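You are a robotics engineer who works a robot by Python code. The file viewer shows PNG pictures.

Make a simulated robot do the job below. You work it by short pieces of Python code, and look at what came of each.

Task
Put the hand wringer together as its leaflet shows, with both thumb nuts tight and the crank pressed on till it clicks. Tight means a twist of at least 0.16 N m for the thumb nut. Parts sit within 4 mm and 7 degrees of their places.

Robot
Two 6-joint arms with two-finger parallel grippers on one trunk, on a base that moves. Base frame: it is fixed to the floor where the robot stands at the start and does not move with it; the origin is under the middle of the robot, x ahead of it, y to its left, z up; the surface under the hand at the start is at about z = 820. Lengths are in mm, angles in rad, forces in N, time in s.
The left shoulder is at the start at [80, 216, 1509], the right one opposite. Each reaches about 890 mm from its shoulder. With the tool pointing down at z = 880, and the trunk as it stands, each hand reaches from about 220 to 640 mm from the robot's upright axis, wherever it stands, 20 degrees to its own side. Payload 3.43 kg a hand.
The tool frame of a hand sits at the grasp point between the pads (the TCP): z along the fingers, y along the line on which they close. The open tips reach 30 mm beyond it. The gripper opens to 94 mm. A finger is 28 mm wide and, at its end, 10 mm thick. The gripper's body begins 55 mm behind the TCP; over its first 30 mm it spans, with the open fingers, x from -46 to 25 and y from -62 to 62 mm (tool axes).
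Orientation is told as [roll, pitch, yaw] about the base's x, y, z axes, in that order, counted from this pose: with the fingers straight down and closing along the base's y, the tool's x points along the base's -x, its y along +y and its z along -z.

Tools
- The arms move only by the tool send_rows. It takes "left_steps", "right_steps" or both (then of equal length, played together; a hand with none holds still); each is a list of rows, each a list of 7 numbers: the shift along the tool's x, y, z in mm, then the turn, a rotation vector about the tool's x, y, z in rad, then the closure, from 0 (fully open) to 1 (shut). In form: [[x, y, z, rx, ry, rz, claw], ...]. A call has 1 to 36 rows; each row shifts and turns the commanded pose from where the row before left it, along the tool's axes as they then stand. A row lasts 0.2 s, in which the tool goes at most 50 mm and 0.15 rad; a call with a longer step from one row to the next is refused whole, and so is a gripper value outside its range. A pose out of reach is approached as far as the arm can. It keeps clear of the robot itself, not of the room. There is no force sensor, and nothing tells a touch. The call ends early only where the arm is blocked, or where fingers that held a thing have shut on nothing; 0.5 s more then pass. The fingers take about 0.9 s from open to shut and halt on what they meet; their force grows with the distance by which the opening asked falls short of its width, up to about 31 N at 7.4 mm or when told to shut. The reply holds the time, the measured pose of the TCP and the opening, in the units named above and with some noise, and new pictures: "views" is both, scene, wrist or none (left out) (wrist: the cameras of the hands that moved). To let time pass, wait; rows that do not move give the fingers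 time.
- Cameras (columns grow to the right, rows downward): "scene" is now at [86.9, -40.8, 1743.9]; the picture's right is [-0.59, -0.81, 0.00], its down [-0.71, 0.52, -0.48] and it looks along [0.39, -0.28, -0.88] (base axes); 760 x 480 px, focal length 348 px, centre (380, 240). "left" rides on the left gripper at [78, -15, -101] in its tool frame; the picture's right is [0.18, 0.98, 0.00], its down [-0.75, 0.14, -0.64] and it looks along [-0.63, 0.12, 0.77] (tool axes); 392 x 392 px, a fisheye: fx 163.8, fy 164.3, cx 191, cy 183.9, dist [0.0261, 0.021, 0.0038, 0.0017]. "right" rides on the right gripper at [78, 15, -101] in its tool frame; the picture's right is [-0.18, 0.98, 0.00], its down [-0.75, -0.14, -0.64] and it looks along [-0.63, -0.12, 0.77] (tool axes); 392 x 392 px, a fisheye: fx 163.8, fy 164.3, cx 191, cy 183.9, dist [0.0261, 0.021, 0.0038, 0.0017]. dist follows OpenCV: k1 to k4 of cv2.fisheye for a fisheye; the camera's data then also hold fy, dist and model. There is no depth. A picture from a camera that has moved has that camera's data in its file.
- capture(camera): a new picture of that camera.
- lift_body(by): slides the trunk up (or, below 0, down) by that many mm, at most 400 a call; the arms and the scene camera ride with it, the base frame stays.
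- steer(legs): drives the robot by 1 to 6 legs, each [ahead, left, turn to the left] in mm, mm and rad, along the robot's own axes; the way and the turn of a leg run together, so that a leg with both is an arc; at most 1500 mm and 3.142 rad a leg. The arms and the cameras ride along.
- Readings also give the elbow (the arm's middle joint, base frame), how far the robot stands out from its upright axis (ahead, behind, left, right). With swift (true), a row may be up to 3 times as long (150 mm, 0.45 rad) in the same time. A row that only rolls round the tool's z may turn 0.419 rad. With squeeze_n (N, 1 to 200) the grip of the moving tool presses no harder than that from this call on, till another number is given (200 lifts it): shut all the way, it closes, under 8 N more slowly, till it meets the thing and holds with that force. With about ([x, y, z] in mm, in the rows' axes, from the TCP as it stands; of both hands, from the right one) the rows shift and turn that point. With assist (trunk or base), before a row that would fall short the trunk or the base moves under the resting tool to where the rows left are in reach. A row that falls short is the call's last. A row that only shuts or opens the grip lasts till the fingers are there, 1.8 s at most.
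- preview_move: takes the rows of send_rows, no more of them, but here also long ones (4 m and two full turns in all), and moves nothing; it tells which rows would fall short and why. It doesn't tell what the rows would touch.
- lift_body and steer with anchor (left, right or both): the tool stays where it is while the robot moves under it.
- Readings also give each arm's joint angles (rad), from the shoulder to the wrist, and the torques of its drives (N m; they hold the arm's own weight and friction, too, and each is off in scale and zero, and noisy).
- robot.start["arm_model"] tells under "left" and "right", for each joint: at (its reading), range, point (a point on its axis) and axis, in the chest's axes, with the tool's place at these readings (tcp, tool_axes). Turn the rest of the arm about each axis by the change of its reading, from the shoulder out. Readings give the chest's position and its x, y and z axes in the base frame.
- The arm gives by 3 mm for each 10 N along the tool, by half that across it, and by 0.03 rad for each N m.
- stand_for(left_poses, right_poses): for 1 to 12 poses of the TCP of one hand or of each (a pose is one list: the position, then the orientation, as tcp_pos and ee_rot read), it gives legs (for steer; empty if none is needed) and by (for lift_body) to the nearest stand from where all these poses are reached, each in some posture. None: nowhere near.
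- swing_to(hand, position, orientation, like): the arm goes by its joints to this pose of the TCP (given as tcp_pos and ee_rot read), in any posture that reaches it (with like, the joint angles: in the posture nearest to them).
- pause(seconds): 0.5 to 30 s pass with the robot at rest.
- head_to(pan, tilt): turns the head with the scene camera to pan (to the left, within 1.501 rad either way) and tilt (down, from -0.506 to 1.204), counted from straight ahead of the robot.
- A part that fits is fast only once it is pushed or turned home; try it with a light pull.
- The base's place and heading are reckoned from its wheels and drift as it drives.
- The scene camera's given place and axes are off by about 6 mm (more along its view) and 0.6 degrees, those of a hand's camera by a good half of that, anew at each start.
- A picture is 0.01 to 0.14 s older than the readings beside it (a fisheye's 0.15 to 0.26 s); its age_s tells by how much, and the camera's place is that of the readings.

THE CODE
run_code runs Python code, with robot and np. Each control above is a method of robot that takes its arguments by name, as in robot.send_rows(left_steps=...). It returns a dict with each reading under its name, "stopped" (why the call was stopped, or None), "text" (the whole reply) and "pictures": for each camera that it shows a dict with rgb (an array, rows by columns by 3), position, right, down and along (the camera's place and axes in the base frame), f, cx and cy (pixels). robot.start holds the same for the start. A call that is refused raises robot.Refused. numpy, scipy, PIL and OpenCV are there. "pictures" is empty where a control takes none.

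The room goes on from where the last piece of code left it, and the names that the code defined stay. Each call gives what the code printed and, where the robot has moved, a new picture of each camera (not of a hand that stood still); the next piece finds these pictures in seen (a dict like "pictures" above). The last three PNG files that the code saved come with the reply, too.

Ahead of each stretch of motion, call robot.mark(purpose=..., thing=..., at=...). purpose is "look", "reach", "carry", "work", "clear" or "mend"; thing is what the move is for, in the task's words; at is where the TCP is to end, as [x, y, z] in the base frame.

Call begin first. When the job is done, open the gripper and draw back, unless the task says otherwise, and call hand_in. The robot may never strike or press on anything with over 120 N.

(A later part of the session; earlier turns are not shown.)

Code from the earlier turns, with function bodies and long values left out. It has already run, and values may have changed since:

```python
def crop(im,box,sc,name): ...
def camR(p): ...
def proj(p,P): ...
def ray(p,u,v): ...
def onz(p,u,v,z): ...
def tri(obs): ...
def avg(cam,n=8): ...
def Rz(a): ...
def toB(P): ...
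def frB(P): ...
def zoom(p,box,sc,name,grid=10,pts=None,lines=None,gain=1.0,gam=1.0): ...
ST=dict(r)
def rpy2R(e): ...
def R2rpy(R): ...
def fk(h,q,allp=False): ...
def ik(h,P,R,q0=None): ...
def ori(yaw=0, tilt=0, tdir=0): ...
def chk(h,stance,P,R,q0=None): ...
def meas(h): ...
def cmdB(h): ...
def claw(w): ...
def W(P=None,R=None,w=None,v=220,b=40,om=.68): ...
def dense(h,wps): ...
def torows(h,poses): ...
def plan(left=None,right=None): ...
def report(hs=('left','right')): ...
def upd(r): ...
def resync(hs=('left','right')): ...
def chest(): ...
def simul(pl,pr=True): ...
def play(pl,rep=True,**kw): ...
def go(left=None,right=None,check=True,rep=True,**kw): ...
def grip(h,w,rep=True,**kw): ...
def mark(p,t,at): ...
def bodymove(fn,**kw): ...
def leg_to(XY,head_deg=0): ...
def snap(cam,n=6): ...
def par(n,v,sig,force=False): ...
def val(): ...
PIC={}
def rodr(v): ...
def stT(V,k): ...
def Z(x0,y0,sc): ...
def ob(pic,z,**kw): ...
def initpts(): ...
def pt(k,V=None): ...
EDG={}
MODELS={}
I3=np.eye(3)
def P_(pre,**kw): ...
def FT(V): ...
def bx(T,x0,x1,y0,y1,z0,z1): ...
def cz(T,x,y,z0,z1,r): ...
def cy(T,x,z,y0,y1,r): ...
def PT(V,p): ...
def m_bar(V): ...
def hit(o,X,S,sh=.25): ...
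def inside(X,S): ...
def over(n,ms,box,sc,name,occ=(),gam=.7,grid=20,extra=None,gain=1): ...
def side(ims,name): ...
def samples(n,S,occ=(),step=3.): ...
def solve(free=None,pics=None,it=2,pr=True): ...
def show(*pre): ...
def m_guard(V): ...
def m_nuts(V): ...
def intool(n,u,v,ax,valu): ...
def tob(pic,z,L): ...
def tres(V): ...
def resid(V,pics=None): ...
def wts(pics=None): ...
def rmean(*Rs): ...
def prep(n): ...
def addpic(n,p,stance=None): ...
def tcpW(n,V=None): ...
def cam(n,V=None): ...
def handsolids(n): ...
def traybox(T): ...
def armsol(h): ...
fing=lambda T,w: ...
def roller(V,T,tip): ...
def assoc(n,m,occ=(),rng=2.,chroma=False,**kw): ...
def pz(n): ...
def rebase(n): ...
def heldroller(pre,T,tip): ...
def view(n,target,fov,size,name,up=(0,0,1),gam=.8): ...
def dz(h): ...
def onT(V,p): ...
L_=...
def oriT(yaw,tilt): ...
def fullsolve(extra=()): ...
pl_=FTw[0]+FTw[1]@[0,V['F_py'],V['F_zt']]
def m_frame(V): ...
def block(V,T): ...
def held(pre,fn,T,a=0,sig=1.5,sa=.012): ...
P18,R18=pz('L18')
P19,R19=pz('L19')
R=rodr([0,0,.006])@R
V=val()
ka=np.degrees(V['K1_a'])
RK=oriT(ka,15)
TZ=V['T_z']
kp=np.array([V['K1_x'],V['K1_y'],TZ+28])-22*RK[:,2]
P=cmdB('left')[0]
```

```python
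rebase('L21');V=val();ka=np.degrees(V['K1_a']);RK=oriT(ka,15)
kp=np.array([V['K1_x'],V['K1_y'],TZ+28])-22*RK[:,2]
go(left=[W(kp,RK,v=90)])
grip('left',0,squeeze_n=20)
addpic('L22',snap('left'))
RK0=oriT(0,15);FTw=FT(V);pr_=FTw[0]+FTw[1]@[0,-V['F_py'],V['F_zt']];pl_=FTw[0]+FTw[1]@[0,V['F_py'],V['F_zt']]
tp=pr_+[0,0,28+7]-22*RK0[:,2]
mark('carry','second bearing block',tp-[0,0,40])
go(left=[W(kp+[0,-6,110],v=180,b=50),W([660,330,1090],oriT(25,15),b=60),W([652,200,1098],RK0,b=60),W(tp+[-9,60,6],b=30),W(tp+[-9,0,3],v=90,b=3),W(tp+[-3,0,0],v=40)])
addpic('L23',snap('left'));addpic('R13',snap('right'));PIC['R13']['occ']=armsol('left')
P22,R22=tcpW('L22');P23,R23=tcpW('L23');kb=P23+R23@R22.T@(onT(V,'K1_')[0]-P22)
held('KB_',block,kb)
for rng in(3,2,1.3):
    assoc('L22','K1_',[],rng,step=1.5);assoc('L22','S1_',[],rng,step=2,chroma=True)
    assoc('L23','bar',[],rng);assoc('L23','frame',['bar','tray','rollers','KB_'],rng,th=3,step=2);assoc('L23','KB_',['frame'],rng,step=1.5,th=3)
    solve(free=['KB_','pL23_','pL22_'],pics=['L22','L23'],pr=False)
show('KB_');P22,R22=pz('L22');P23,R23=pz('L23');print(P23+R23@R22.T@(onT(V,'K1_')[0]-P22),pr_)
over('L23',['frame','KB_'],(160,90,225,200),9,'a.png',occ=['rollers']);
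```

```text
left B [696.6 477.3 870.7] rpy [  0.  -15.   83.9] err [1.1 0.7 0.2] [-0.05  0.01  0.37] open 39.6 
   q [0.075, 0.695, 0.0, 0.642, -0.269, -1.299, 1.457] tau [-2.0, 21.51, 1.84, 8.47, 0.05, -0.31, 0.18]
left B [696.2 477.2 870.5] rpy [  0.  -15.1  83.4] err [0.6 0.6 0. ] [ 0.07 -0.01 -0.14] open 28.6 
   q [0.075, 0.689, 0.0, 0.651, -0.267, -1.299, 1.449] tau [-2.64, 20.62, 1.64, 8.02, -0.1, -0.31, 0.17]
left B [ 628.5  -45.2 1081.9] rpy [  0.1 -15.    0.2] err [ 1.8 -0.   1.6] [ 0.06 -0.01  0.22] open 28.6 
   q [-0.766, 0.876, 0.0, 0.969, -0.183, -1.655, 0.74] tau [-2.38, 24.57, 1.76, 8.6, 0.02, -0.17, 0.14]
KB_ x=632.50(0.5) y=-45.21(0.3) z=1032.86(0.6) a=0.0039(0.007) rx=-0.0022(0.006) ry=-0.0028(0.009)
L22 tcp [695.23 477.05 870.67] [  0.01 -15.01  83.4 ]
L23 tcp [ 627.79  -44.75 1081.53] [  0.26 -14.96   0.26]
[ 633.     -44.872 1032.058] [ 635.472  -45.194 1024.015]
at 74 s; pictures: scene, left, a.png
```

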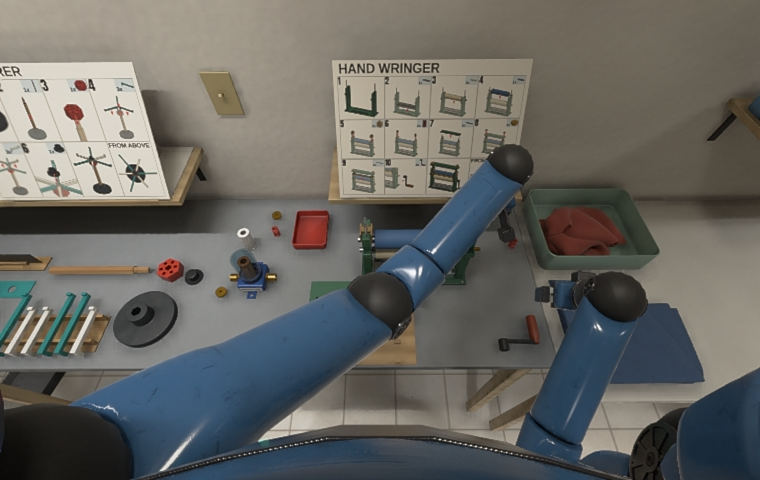

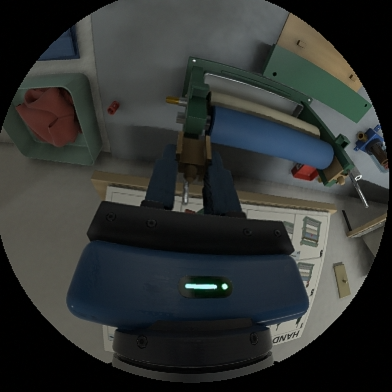

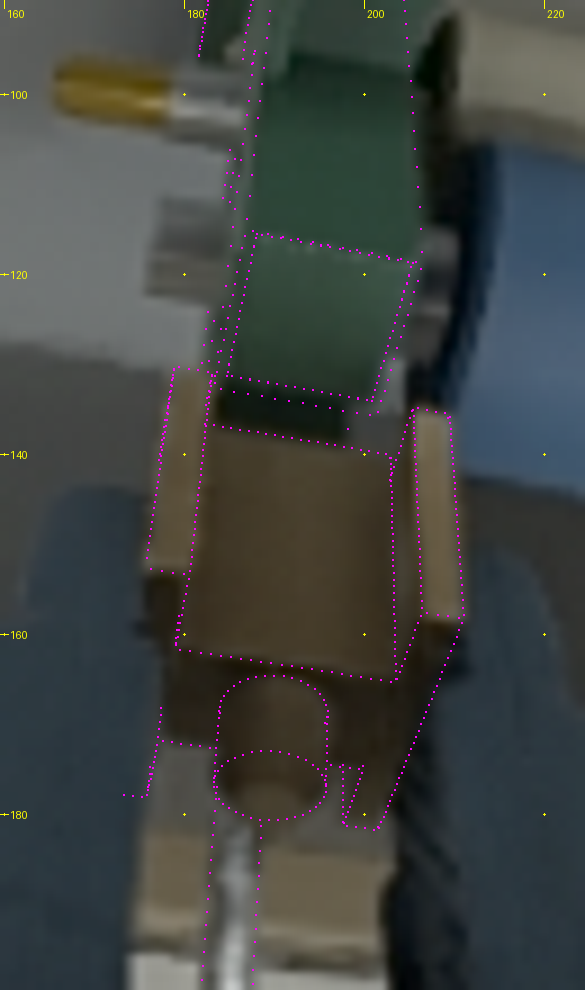

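```python
rebase('L23');P,R=cmdB('left');P=P+[2.7,-.1,0];R=rodr([0,0,-.003])@R
go(left=[W(P+[0,0,-4],R,v=25,b=1),W(P+[0,0,-19],v=40)])
if dz('left')<2.5:
    go(left=[W(P+[0,0,-43],v=50)])
addpic('L24',snap('left'));addpic('R14',snap('right'))
side([over('L24',['frame',block(val(),(np.array([635.4,-45.2,990]),I3))],(140,100,245,210),7,None,occ=['rollers']),zoom(PIC['R14'],(275,140,355,240),8,None,gam=.6)],'a.png')
```

```text
left B [ 631.5  -45.  1061.8] rpy [  0.1 -15.5  -0.1] err [ 1.  -0.1 -0.7] [-0.19 -0.51 -0.28] open 28.6 
   q [-0.764, 0.867, 0.0, 0.925, -0.187, -1.595, 0.742] tau [-3.95, 23.07, 1.36, 7.45, 0.35, -0.58, 0.17]
left B [ 632.8  -44.9 1039.9] rpy [  0.1 -15.5  -0.1] err [ 2.3 -0.1  1.4] [-0.19 -0.51 -0.28] open 28.6 
   q [-0.764, 0.862, 0.0, 0.866, -0.187, -1.532, 0.754] tau [-3.6, 21.41, 0.89, 6.25, 0.47, -0.46, 0.15]
at 76 s; pictures: scene, left, a.png
```

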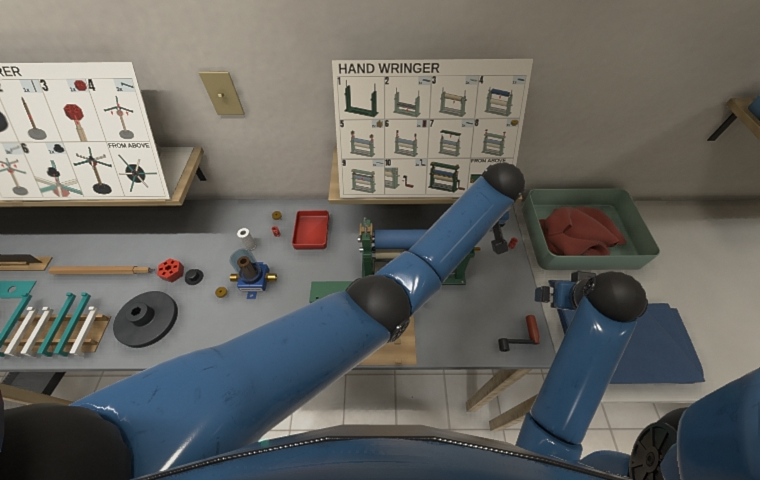

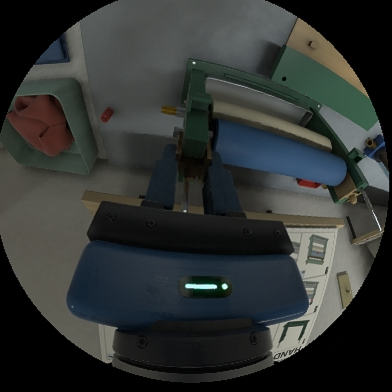

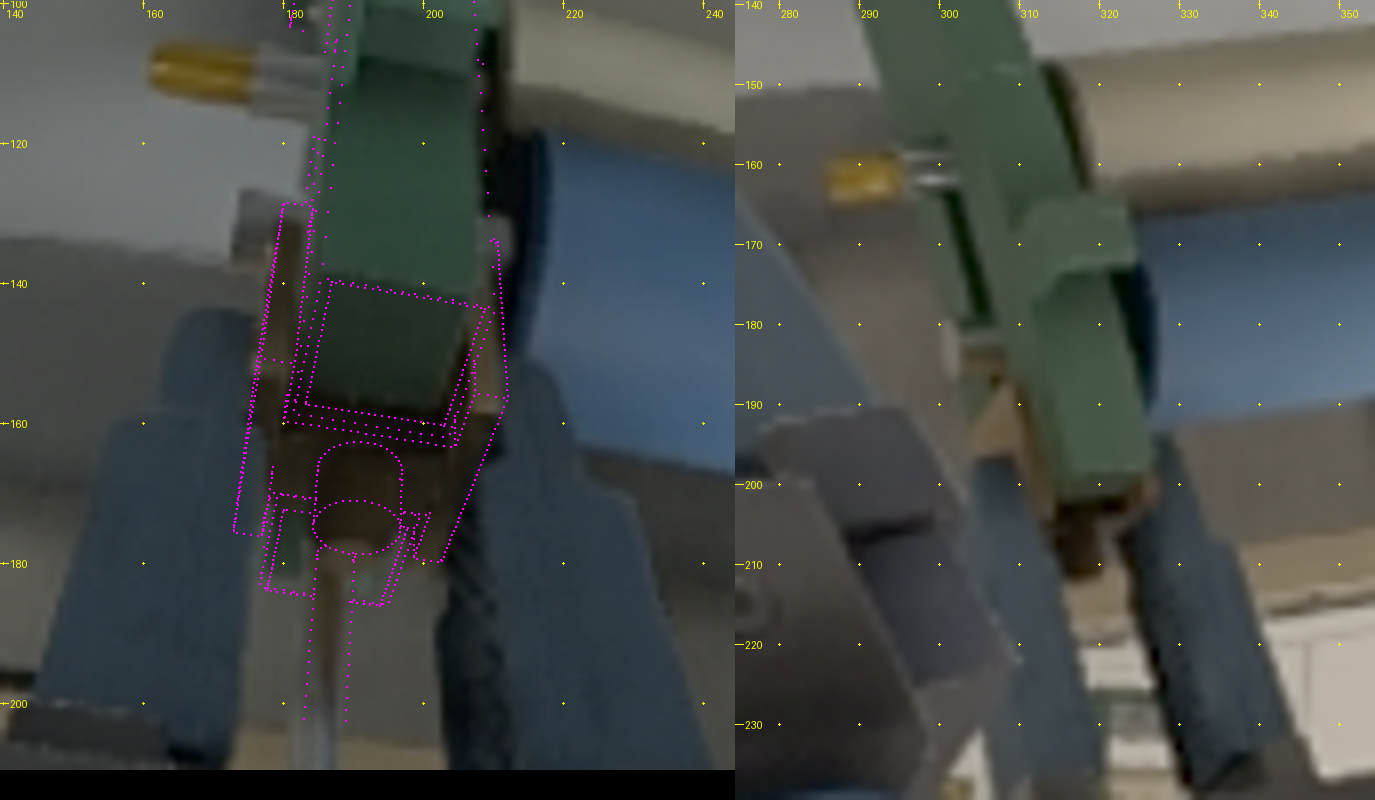

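```python
side([zoom(PIC['L24'],(0,80,130,200),6,None),zoom(PIC['R3'],(95,135,240,220),6,None)],'a.png')
zoom(PIC['S4'],(505,165,685,275),6,'b.png');
```

```text
at 76 s; pictures: a.png, b.png
```

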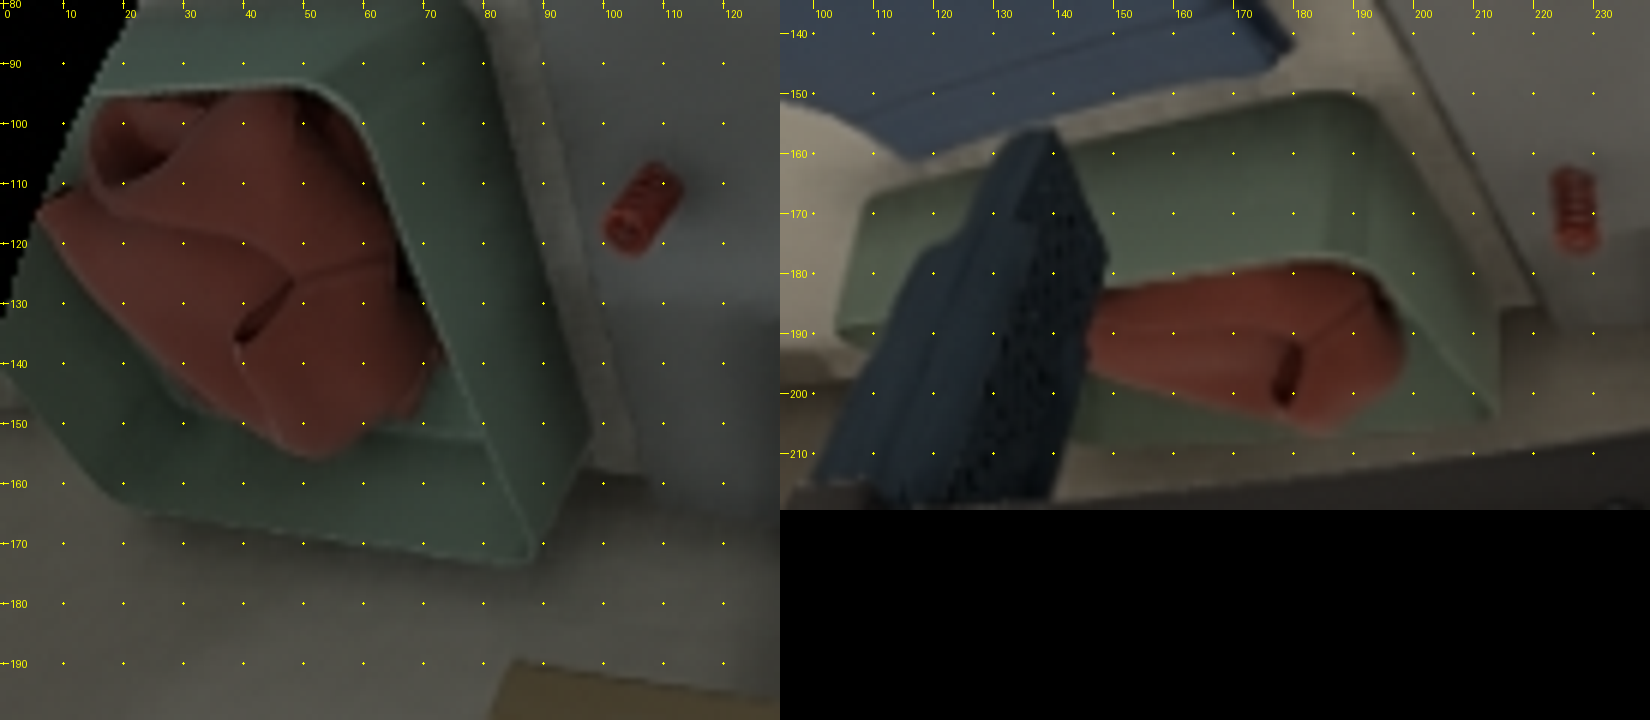

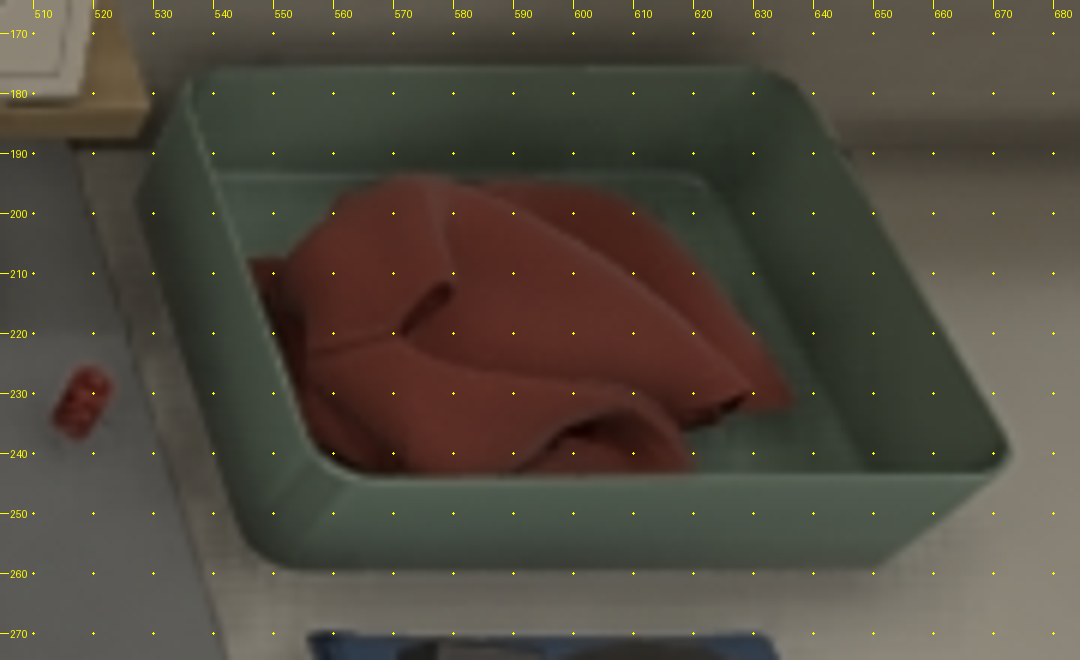

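```python
print(tri([(cam('L24'),56.5,96.5),(cam('R3'),191.5,178.8),(cam('S4'),559,242)]),tri([(cam('L24'),88,172),(cam('R3'),213,204),(cam('S4'),536,177)]))
for n in['L23','L24']: assoc(n,'S2_',[],1.5,step=1.5,chroma=True)
assoc('L24','bar',[],2);assoc('L24','frame',['bar','tray','rollers'],2,th=3,step=2)
solve(free=['S2_','SP_','pL24_'],pr=False);show('S2_','SP_');V=val()
stc=(*chest()[0],-.37)
RS1=oriT(25,30);RS2=oriT(-10,25)
g1=np.array([V['S1_x'],V['S1_y'],TZ+23])-20*RS1[:,2];g2=np.array([V['S2_x'],V['S2_y'],TZ+23])-20*RS2[:,2]
print(chk('left',stc,g1,RS1),chk('right',stc,g2,RS2))
for dzz in(0,20): print(chk('left',stc,pl_+[0,0,23+dzz]-20*oriT(0,30)[:,2],oriT(0,30)),chk('right',stc,pr_+[0,0,23+dzz]-20*oriT(0,25)[:,2],oriT(0,25)))
```

```text
(array([ 653.067, -292.108,  883.142]), [array([-0.4,  0.2]), array([-0.6,  0.2]), array([-0.9,  0.1])]) (array([ 892.163, -299.434,  874.562]), [array([0.3, 1.2]), array([-0.2, -0.2]), array([0.1, 0.9])])
S2_ x=719.82(0.5) y=-217.63(0.3)
SP_ r=8.64(0.1) h=30.66(0.3)
(array([ 0.11,  0.61,  0.  ,  0.69, -0.23, -0.82,  0.45]), np.float64(0.0), array([ 370.,  408., 1159.])) (array([ 0.29,  0.52,  0.  ,  0.88,  0.06, -0.97, -0.15]), np.float64(0.0), array([ 333., -110., 1138.]))
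(array([-0.42,  0.3 ,  0.  ,  1.85, -0.21, -1.66,  0.36]), np.float64(0.0), array([ 263.,  324., 1099.])) (array([-0.01,  0.27,  0.  ,  1.93, -0.  , -1.76,  0.01]), np.float64(0.0), array([ 262.,  -47., 1094.]))
(array([-0.42,  0.33,  0.  ,  1.88, -0.21, -1.72,  0.35]), np.float64(0.0), array([ 271.,  320., 1103.])) (array([-0.01,  0.3 ,  0.  ,  1.96, -0.  , -1.82,  0.  ]), np.float64(0.0), array([ 271.,  -47., 1098.]))
at 76 s; pictures: none, as the robot has not moved
```

```python
mark('clear','second bearing block',[622,-45,1080])
grip('left',38,rep=False)
P=cmdB('left')[0];resync(['right'])
mark('reach','springs',g1)
go(left=[W(P+[-4,0,24],v=100,b=6),W(P+[-10,4,42],v=120,b=8),W([652,200,1086],b=60),W([672,355,1058],oriT(12,22),b=60),W(g1+[0,0,38],RS1,w=32)],
   right=[W([640,-207,950],oriT(-10,25),w=45,b=50),W(g2+[0,0,38],RS2,w=32,v=150)])
addpic('L25',snap('left'));addpic('R15',snap('right'));addpic('S10',snap('scene'))
for rng in(3,2,1.3):
    assoc('L25','S1_',[],rng,step=1.5,chroma=True);assoc('L25','nuts',[],rng,chroma=True,only=[1]);assoc('R15','S2_',[],rng,step=1.5,chroma=True);assoc('R15','frame',['tray','rollers'],rng,th=3)
    solve(free=['pL25_','pR15_','S1_','S2_','SP_'],pr=False)
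pz('L25');pz('R15');show('S1_','S2_','SP_')
side([over('L25',['S1_'],(160,100,230,180),9,None),over('R15',['S2_'],(160,100,230,180),9,None)],'a.png')
```

```text
left B [760.9 481.4 896. ] rpy [ -0.5 -29.7  24.9] err [ 2.8 -1.3 -3.5] [-0.52  0.05 -0.36] open 33.6 
   q [0.108, 0.579, 0.0, 0.866, -0.188, -0.953, 0.396] tau [-2.81, 20.91, 1.46, 8.13, -0.05, 0.31, 0.29]
right B [ 709.4 -215.4  901.2] rpy [ -0.3 -24.8 -10.1] err [-2.1  0.8  0.9] [-0.27  0.24 -0.2 ] open 32.2 
   q [0.295, 0.482, 0.0, 1.07, 0.051, -1.121, -0.134] tau [1.24, 16.59, 0.31, 4.57, 0.02, 0.46, 0.01]
L25 tcp [759.64 481.74 895.31] [ -0.46 -29.72  24.89]
R15 tcp [ 709.51 -215.23  900.26] [ -0.31 -24.89 -10.1 ]
S1_ x=767.20(0.2) y=487.22(0.2)
S2_ x=720.11(0.4) y=-217.92(0.3)
SP_ r=8.78(0.08) h=30.43(0.3)
at 81 s; pictures: scene, right, left, a.png
```

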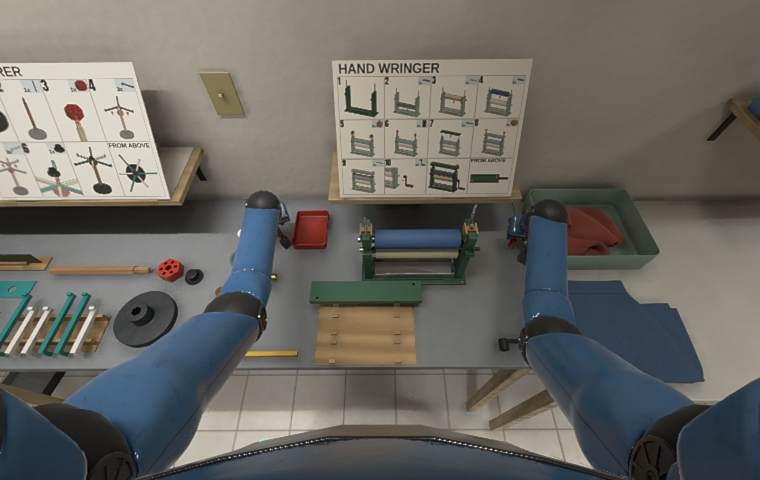

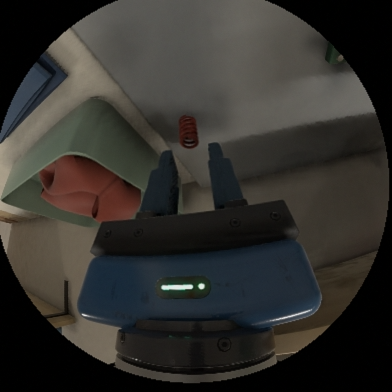

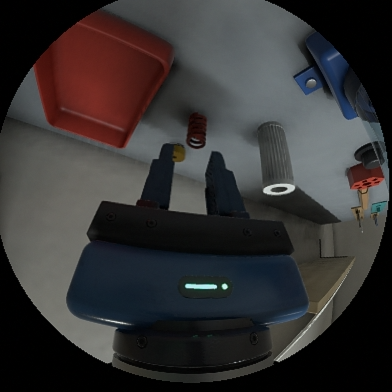

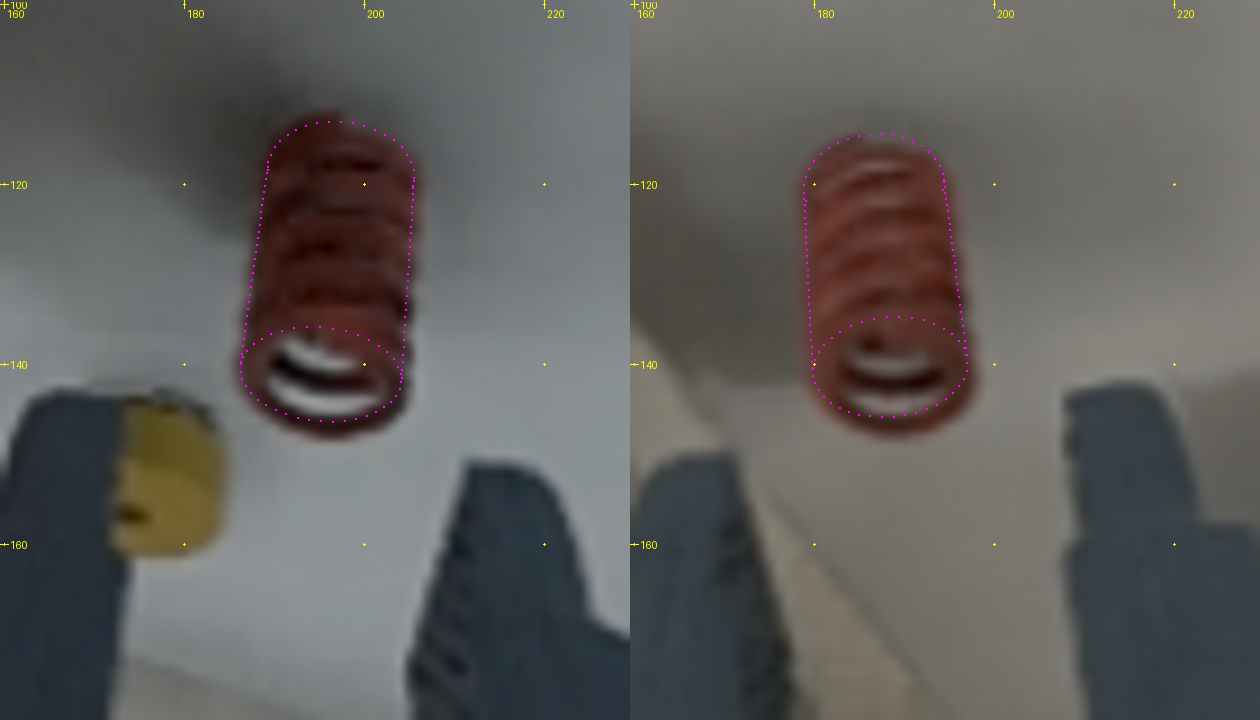

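```python
P_('SP_',r=(9.3,.15),h=(32.3,.4))
for k in list(EDG):
    if k[1] in('S1_','S2_'): EDG[k]['w']=.05
for rng in(1.5,1.2):
    for n,m in(('L25','S1_'),('R15','S2_')): assoc(n,m,[],rng,step=1.5,th=5)
    solve(free=['pL25_','pR15_','S1_','S2_','SP_'],pr=False)
show('S1_','S2_','SP_');V=val();rebase('L25');rebase('R15')
g1=np.array([V['S1_x'],V['S1_y'],TZ+23])-20*RS1[:,2];g2=np.array([V['S2_x'],V['S2_y'],TZ+23])-20*RS2[:,2]
go(left=[W(g1,RS1,v=80)],right=[W(g2,RS2,v=80)])
def grip2(w,rep=True,**kw): return play({h:[(*cmdB(h),claw(w))] for h in['left','right']},rep,**kw)
grip2(0,squeeze_n=12)
addpic('L26',snap('left'));addpic('R16',snap('right'))
assert 14<ST['left_opening']<21 and 14<ST['right_opening']<21
RA=oriT(0,30);RBb=oriT(0,25)
t1=pl_+[0,0,23+16]-20*RA[:,2];t2=pr_+[0,0,23+16]-20*RBb[:,2]
mark('carry','springs',t1-[0,0,16])
go(left=[W(g1+[-8,-5,80],v=180,b=40),W([680,350,1055],oriT(10,30),b=50),W(t1+[32,50,4],RA,b=20),W(t1+[30,0,2],v=110,b=5),W(t1,v=60)],
   right=[W(g2+[-10,3,40],v=150,b=20),W([655,-185,950],b=40,v=160),W([612,-115,1080],RBb,b=30,v=160),W(t2+[-9,0,2],v=100,b=3),W(t2,v=40)])
addpic('L27',snap('left'));addpic('R17',snap('right'))
MODELS['blocks']=lambda V:[x for s_ in(1,-1) for x in block(V,(FT(V)[0]+FT(V)[1]@[V[f'KP_x{s_}'],s_*V['F_py']+V[f'KP_y{s_}'],V['F_zt']-V['K_h']+V['KP_z']],FT(V)[1]))]
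P_('KP_',**{'x1':(0,.5),'y1':(0,.5),'x-1':(0,.5),'y-1':(0,.5),'z':(.3,.7)})
spring=lambda V,T:[cz(T,0,0,0,V['SP_h'],V['SP_r'])]
held('SA_',spring,pl_+[0,0,16]);held('SB_',spring,pr_+[0,0,16])
side([over('L27',['frame','blocks','SA_'],(160,100,230,200),8,None),over('R17',['frame','blocks','SB_'],(160,100,230,200),8,None)],'a.png')
side([over('L26',['S1_'],(160,120,230,200),8,None),over('R16',['S2_'],(160,120,230,200),8,None)],'b.png')
```

```text
S1_ x=766.69(0.4) y=487.10(0.4)
S2_ x=720.21(0.7) y=-217.99(0.5)
SP_ r=9.33(0.08) h=32.37(0.3)
left B [759.1 481.8 863.7] rpy [ -0.2 -30.3  25.2] err [ 1.5 -1.   2.2] [-0.   -0.34  0.15] open 33.6 
   q [0.105, 0.616, 0.0, 0.688, -0.229, -0.81, 0.454] tau [-2.07, 21.04, 1.19, 8.45, 0.08, 0.15, 0.11]
right B [ 711.5 -216.9  862.2] rpy [  0.2 -24.8  -9.7] err [-0.4 -0.4 -0.1] [0.24 0.15 0.39] open 32.2 
   q [0.302, 0.527, 0.0, 0.88, 0.072, -0.977, -0.162] tau [1.02, 16.87, 0.1, 4.3, -0.09, 0.42, 0.05]
left B [759.  482.1 863.8] rpy [ -0.2 -30.3  25.2] err [ 1.4 -0.8  2.3] [-0.   -0.34  0.15] open 18.8 
   q [0.105, 0.618, 0.0, 0.686, -0.229, -0.81, 0.454] tau [-2.08, 21.51, 1.2, 7.29, -0.09, 0.3, 0.19]
right B [ 711.6 -216.6  862.4] rpy [  0.3 -25.2  -9.7] err [-0.3 -0.   0.1] [ 0.22 -0.25  0.47] open 19.2 
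   q [0.302, 0.522, 0.0, 0.885, 0.075, -0.972, -0.164] tau [0.74, 16.68, 0.24, 4.15, -0.13, 0.38, 0.06]
left B [ 625.5  203.6 1080.3] rpy [  0.4 -30.4  -0.3] err [ 0.2 -0.5 -0. ] [ 0.35 -0.37 -0.11] open 19.1 
   q [-0.435, 0.326, 0.0, 1.866, -0.222, -1.703, 0.349] tau [-2.29, 16.32, 2.24, 7.34, 0.05, 0.38, 0.12]
right B [ 627.2  -45.9 1082.2] rpy [ -0.  -25.2   0. ] err [ 0.2 -0.7  1.1] [ 0.   -0.21  0.03] open 19.2 
   q [-0.005, 0.29, 0.0, 1.958, 0.0, -1.808, 0.0] tau [1.36, 12.86, 0.15, 4.15, -0.11, 0.52, -0.02]
at 87 s; pictures: scene, right, left, a.png, b.png
```

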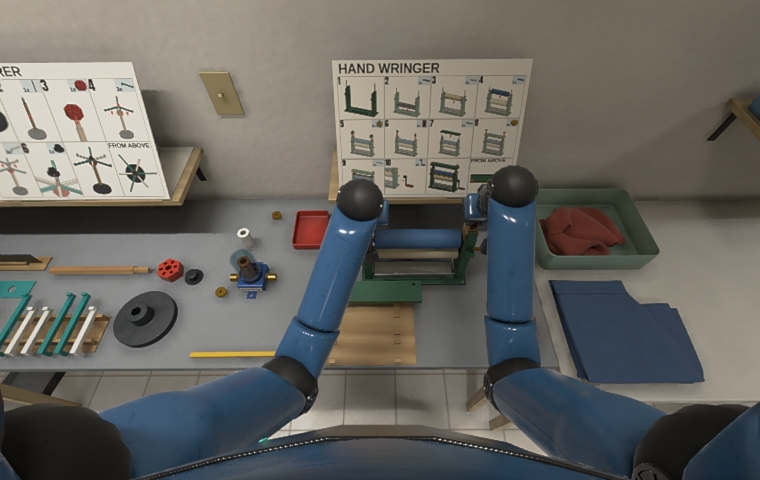

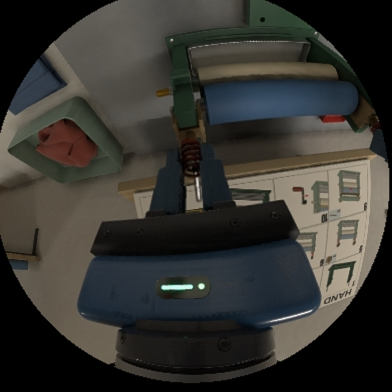

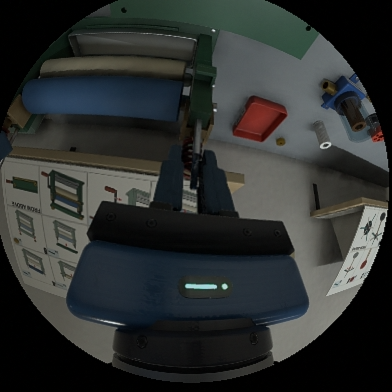

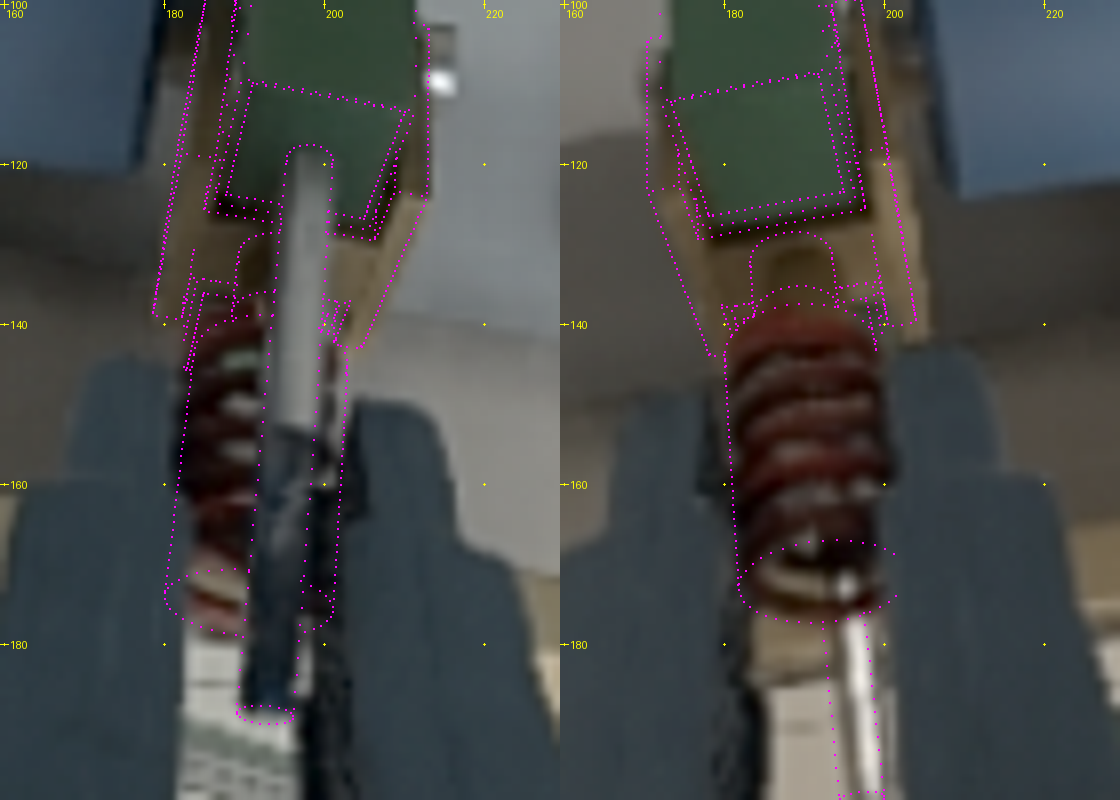

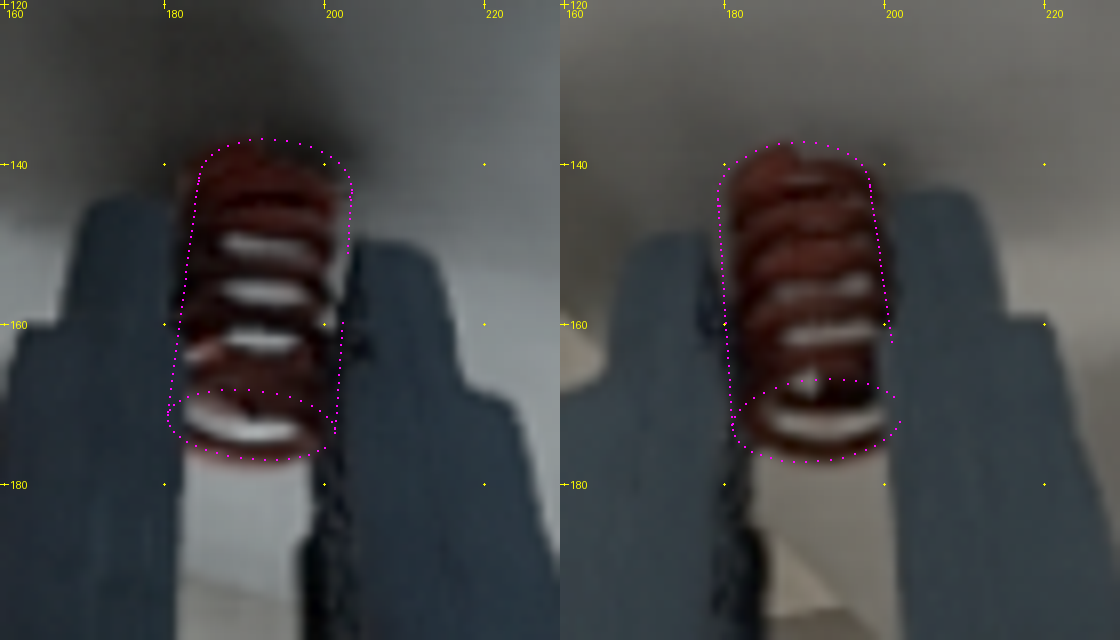

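```python
P_('KP_',z=(1.2,1))
for rng in(2,1.3):
    for n,m in(('L27','SA_'),('R17','SB_')):
        assoc(n,'frame',['bar','tray','rollers','blocks',m],rng,th=3,step=2);assoc(n,'bar',[],rng);assoc(n,'blocks',['frame','rollers',m],rng,th=3,step=1.5);assoc(n,'rollers',['frame','blocks'],rng,chroma=True,only=[0,4,5])
    for n in['L23','L24']: assoc(n,'rollers',['frame','blocks'],rng,chroma=True,only=[0,4,5])
    fullsolve()
show('left','right','F_','T_','KP_','Ro_');V=val()
for a,b,m,s_ in(('L26','L27','S1_',1),('R16','R17','S2_',-1)):
    Pa,Ra=tcpW(a);Pb,Rb=pz(b);l=Ra.T@(onT(V,m)[0]-Pa);print(l);l[1]=0
    print('spring',Pb+Rb@l,'pin',FT(V)[0]+FT(V)[1]@[V[f'KP_x{s_}'],s_*V['F_py']+V[f'KP_y{s_}'],V['F_zt']+V['KP_z']])
    held('SA_' if s_>0 else 'SB_',spring,Pb+Rb@l)
side([over('L27',['frame','blocks','SA_'],(160,100,230,200),8,None),over('R17',['frame','blocks','SB_'],(160,100,230,200),8,None)],'a.png')
```

```text
n 13006 med 0.35 rms 0.79
n 13002 med 0.34 rms 0.75
left _t0=-0.89(0.2) _r0=-0.0007(0.001) _t1=0.40(0.4) _r1=0.0049(0.002) _t2=-4.64(0.5) _r2=0.0040(0.0008) _f=-0.0009(0.001) _cx=-0.72(0.3) _cy=0.07(0.3)
right _t0=-0.51(0.4) _r0=-0.0065(0.002) _t1=-1.00(0.5) _r1=-0.0000(0.002) _t2=-5.10(0.6) _r2=0.0034(0.001) _f=0.0006(0.002) _cx=-0.49(0.4) _cy=-0.43(0.4)
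F_ x=635.39(0.2) y=79.47(0.2) a=0.0005(0.0008) bx=44.17(0.1) by=144.27(0.2) bz=8.74(0.2) py=124.61(0.1) pt=9.71(0.05) pd=29.60(0.06) sw=7.90(0.1) zs=106.96(0.3) zt=202.42(0.3) sx=18.79(0.1) zst=269.34(0.4) rx=30.56(0.1) rl=79.63(0.3) rh=5.68(0.2) rw=1.33(0.09) sr=2.66(0.05) ch=0.37(0.2) ci=1.13(0.1) cs=2.34(0.1)
T_ z=821.86(0.5)
KP_ x1=-0.41(0.3) y1=0.23(0.1) x-1=-0.29(0.3) y-1=0.58(0.2) z=1.83(0.3)
Ro_ r=23.55(0.05) hl=104.22(0.1) cr=8.57(0.5) cl=113.29(0.7) sr=6.92(0.2) sl=146.88(0.4) tr=4.55(0.2) tl=163.22(0.4)
L27 tcp [ 625.33  202.93 1080.05] [  0.39 -30.26  -0.32]
[12.581  1.113 40.282]
spring [ 634.76   203.15  1038.919] pin [ 634.905  204.309 1026.11 ]
R17 tcp [ 627.01  -46.43 1081.14] [ -0.09 -25.16   0.07]
[10.969  0.032 40.42 ]
spring [ 634.268  -46.487 1039.897] pin [ 635.163  -44.555 1026.11 ]
at 87 s; pictures: a.png
```

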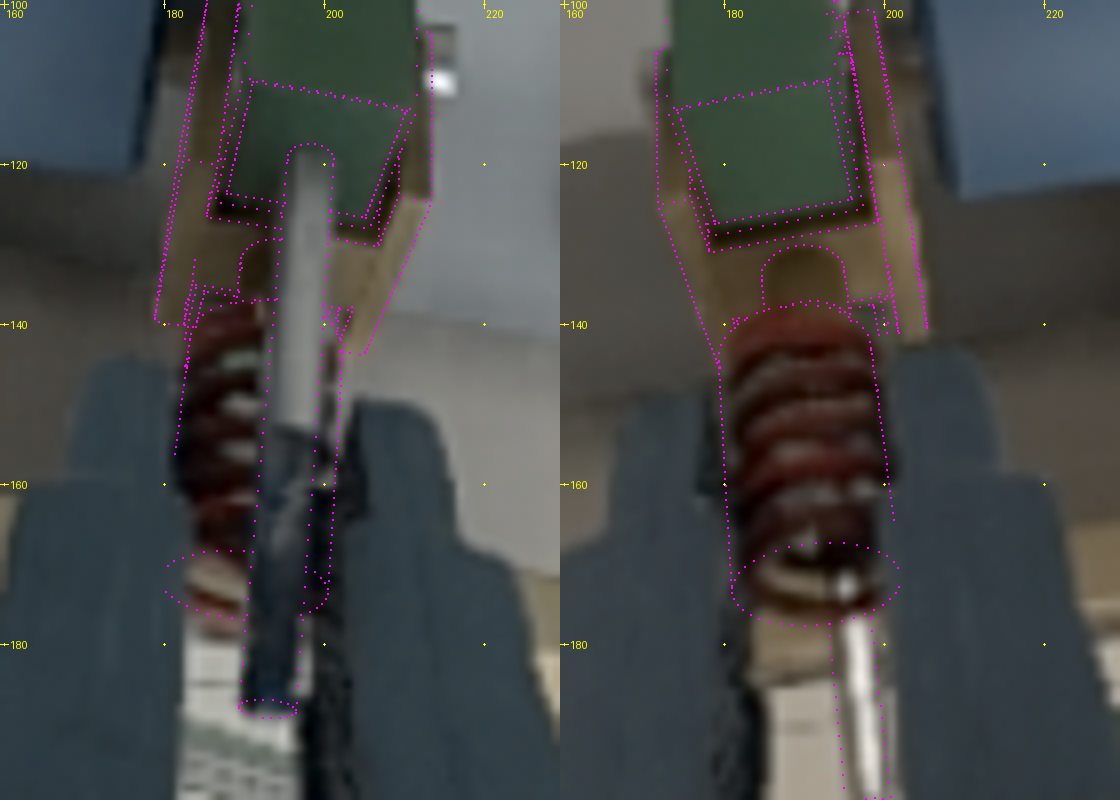

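```python
rebase('L27');rebase('R17')
a=cmdB('left')[0]+[-.4,1.1,0];b=cmdB('right')[0]+[.7,1.8,0]
go(left=[W(a+[0,0,-1.5],v=15,b=.5),W(a+[0,0,-13.8],v=30)],right=[W(b+[0,0,-1.5],v=15,b=.5),W(b+[0,0,-14.2],v=30)])
addpic('L28',snap('left'));addpic('R18',snap('right'))
MODELS['springs']=lambda V:[x for s_ in(1,-1) for x in spring(V,(FT(V)[0]+FT(V)[1]@[V[f'KP_x{s_}'],s_*V['F_py']+V[f'KP_y{s_}'],V['F_zt']+V['KP_z']],FT(V)[1]))]
for rng in(2,1.3):
    for n in['L28','R18']: assoc(n,'frame',['bar','tray','rollers','blocks','springs'],rng,th=3,step=2)
    solve(free=['pL28_','pR18_'],pics=['L28','R18'],pr=False)
side([over(n,['frame','blocks','springs'],(160,110,230,200),8,None) for n in['L28','R18']],'a.png')
```

```text
left B [ 624.   204.3 1069.1] rpy [  0.3 -30.8  -0.3] err [-1.   0.3  2.8] [-0.1  -0.56  0.01] open 19.1 
   q [-0.431, 0.305, 0.0, 1.852, -0.22, -1.663, 0.354] tau [-2.94, 13.78, 1.52, 6.15, 0.22, -0.39, 0.24]
right B [ 628.5  -44.7 1068.4] rpy [ -0.1 -25.3   0.2] err [ 0.8 -0.   1.5] [ 0.03 -0.1   0.15] open 19.2 
   q [-0.009, 0.272, 0.0, 1.937, -0.003, -1.768, 0.003] tau [0.79, 11.44, 0.16, 2.62, 0.12, 0.15, 0.03]
at 88 s; pictures: scene, right, left, a.png
```

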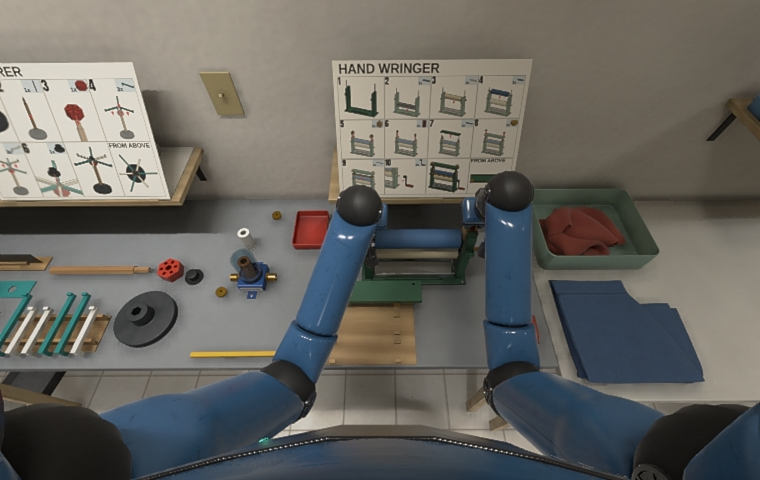

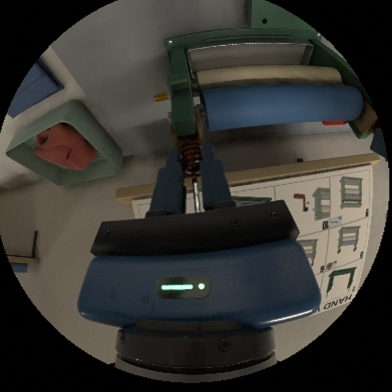

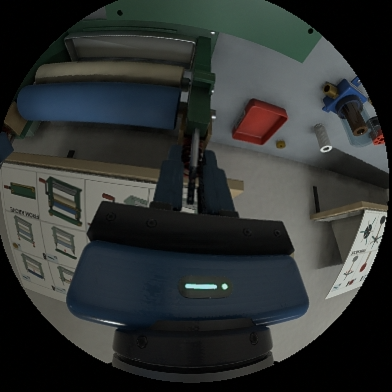

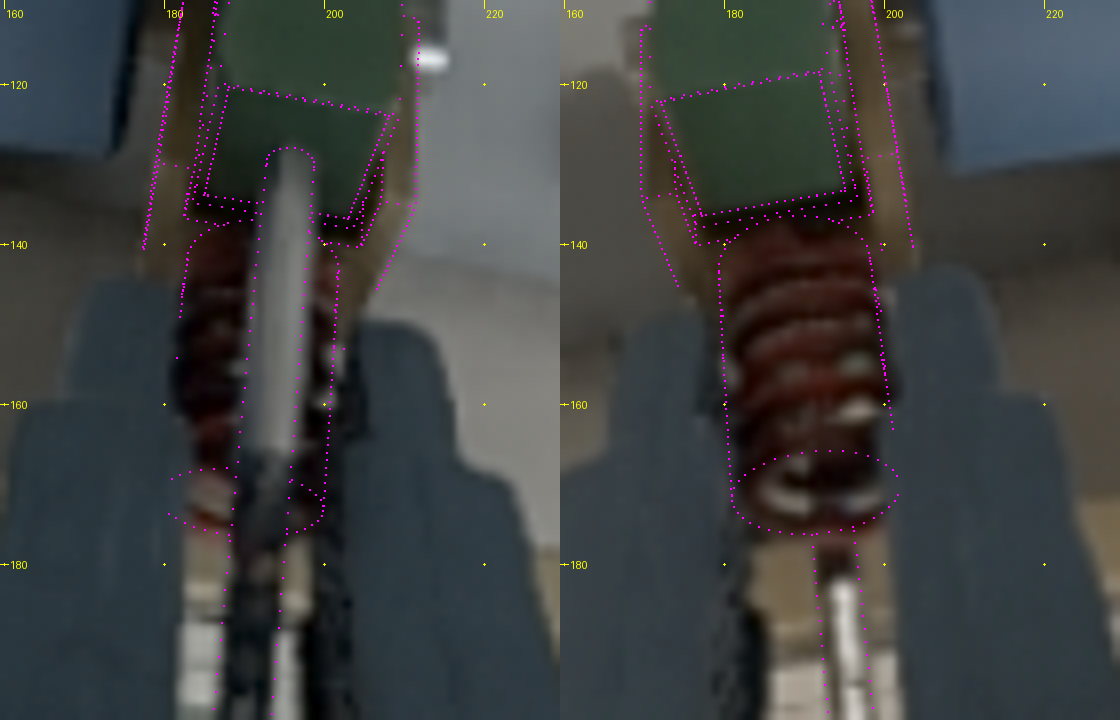

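```python
for nm,uv,x in[('blueL',(68,305),27),('blueR',(307,315),27),('blueL2',(88,243),27),('blueR2',(297,258),27),('railL',(102,202),22),('railR',(283,222),22)]: print(nm,intool('L28',*uv,0,x))
for uv in[(79,205),(86,193),(296,225),(286,216)]: print('carr',intool('L2',*uv,0,14))
for uv in[(103,193),(127,155),(133,155),(141,141),(271,213),(252,175)]: print('finger',intool('L3',*uv,0,13.5))
P_('PK_',x=(46,3),z0=(138,4),z1=(156,4),zf=(143,4),w=(4,1),y=(138,2))
def m_pock(V):
    T=FT(V);g=lambda k:V['PK_'+k];S=[];yi=V['F_py']-V['F_pt']
    for s_ in(1,-1):
        S+=[bx(T,-g('x'),-g('x')+g('w'),s_*yi,s_*g('y'),g('z0'),g('z1')),bx(T,-g('x')+g('w'),-V['F_pd'],s_*yi,s_*(g('y')-g('w')),g('z0'),g('zf')),bx(T,-g('x')+g('w'),-V['F_pd'],s_*(g('y')-g('w')),s_*g('y'),g('z0'),g('z1'))]
    return S
MODELS['pock']=m_pock
pk=['R0','R1','R2','R3','R14','L19','L20','L23','L24','L27','L28','R17','R18','L12','L15']
for rng in(3,2,1.5,1.2):
    for n in pk: assoc(n,'pock',['frame','rollers'],rng,th=2.5,step=1.5)
    solve(free=['PK_'],pics=pk,pr=False)
show('PK_')
def handm(h,T,w):
    sg=-1 if h=='left' else 1;w=w/2;S=[]
    for s_ in(1,-1): S+=[bx(T,-14,14,s_*w,s_*(w+10.5),5,30),bx(T,-14,14,s_*w,s_*(w+18),-55,5),bx(T,-46,18,s_*(w-4),s_*(w+18),-80,-55)]
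    return S+[bx(T,-25,23,-50,50,-72,-57),bx(T,-28,28,-60,60,-112,-72),cz(T,0,0,-150,-112,38),cz(T,0,0,-250,-150,47),bx(T,68,104,sg*15-15,sg*15+15,-130,-92),bx(T,28,80,sg*15-10,sg*15+10,-130,-112)]
side([over('R17',['pock'],(160,65,205,110),10,None,occ=['frame']),over('L20',['pock'],(175,85,220,130),10,None,occ=['frame']),over('R14',['pock'],(295,145,340,190),10,None,occ=['frame'])],'a.png')
sv=PIC['R14'].get('occ',[]);PIC['R7']['occ']=[];PIC['S10']['occ']=[]
side([over('R14',[handm('left',tcpW('L24'),29)],(280,170,392,330),5,None),over('R7',[handm('left',tcpW('L12'),47)],(280,150,392,310),5,None),over('S10',[handm('right',tcpW('R15'),32)],(495,185,585,285),7,None)],'b.png')
```

```text
blueL [  27.     -42.278 -102.572]
blueR [  27.      37.564 -105.368]
blueL2 [ 27.    -42.915 -80.58 ]
blueR2 [ 27.     42.618 -80.981]
railL [ 22.    -47.303 -56.319]
railR [ 22.     48.753 -56.005]
carr [ 14.    -63.673 -54.61 ]
carr [ 14.    -63.784 -45.235]
carr [ 14.     68.505 -51.379]
carr [ 14.     62.988 -43.874]
finger [ 13.5   -53.908 -42.551]
finger [ 13.5   -52.16    0.212]
finger [ 13.5   -47.613   1.287]
finger [ 13.5   -47.456  26.276]
finger [ 13.5    51.034 -41.762]
finger [13.5   49.309 -0.888]
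PK_ x=45.39(0.1) z0=136.49(0.4) z1=157.92(0.3) zf=142.19(0.3) w=1.76(0.1) y=135.07(0.1)
at 88 s; pictures: a.png, b.png
```

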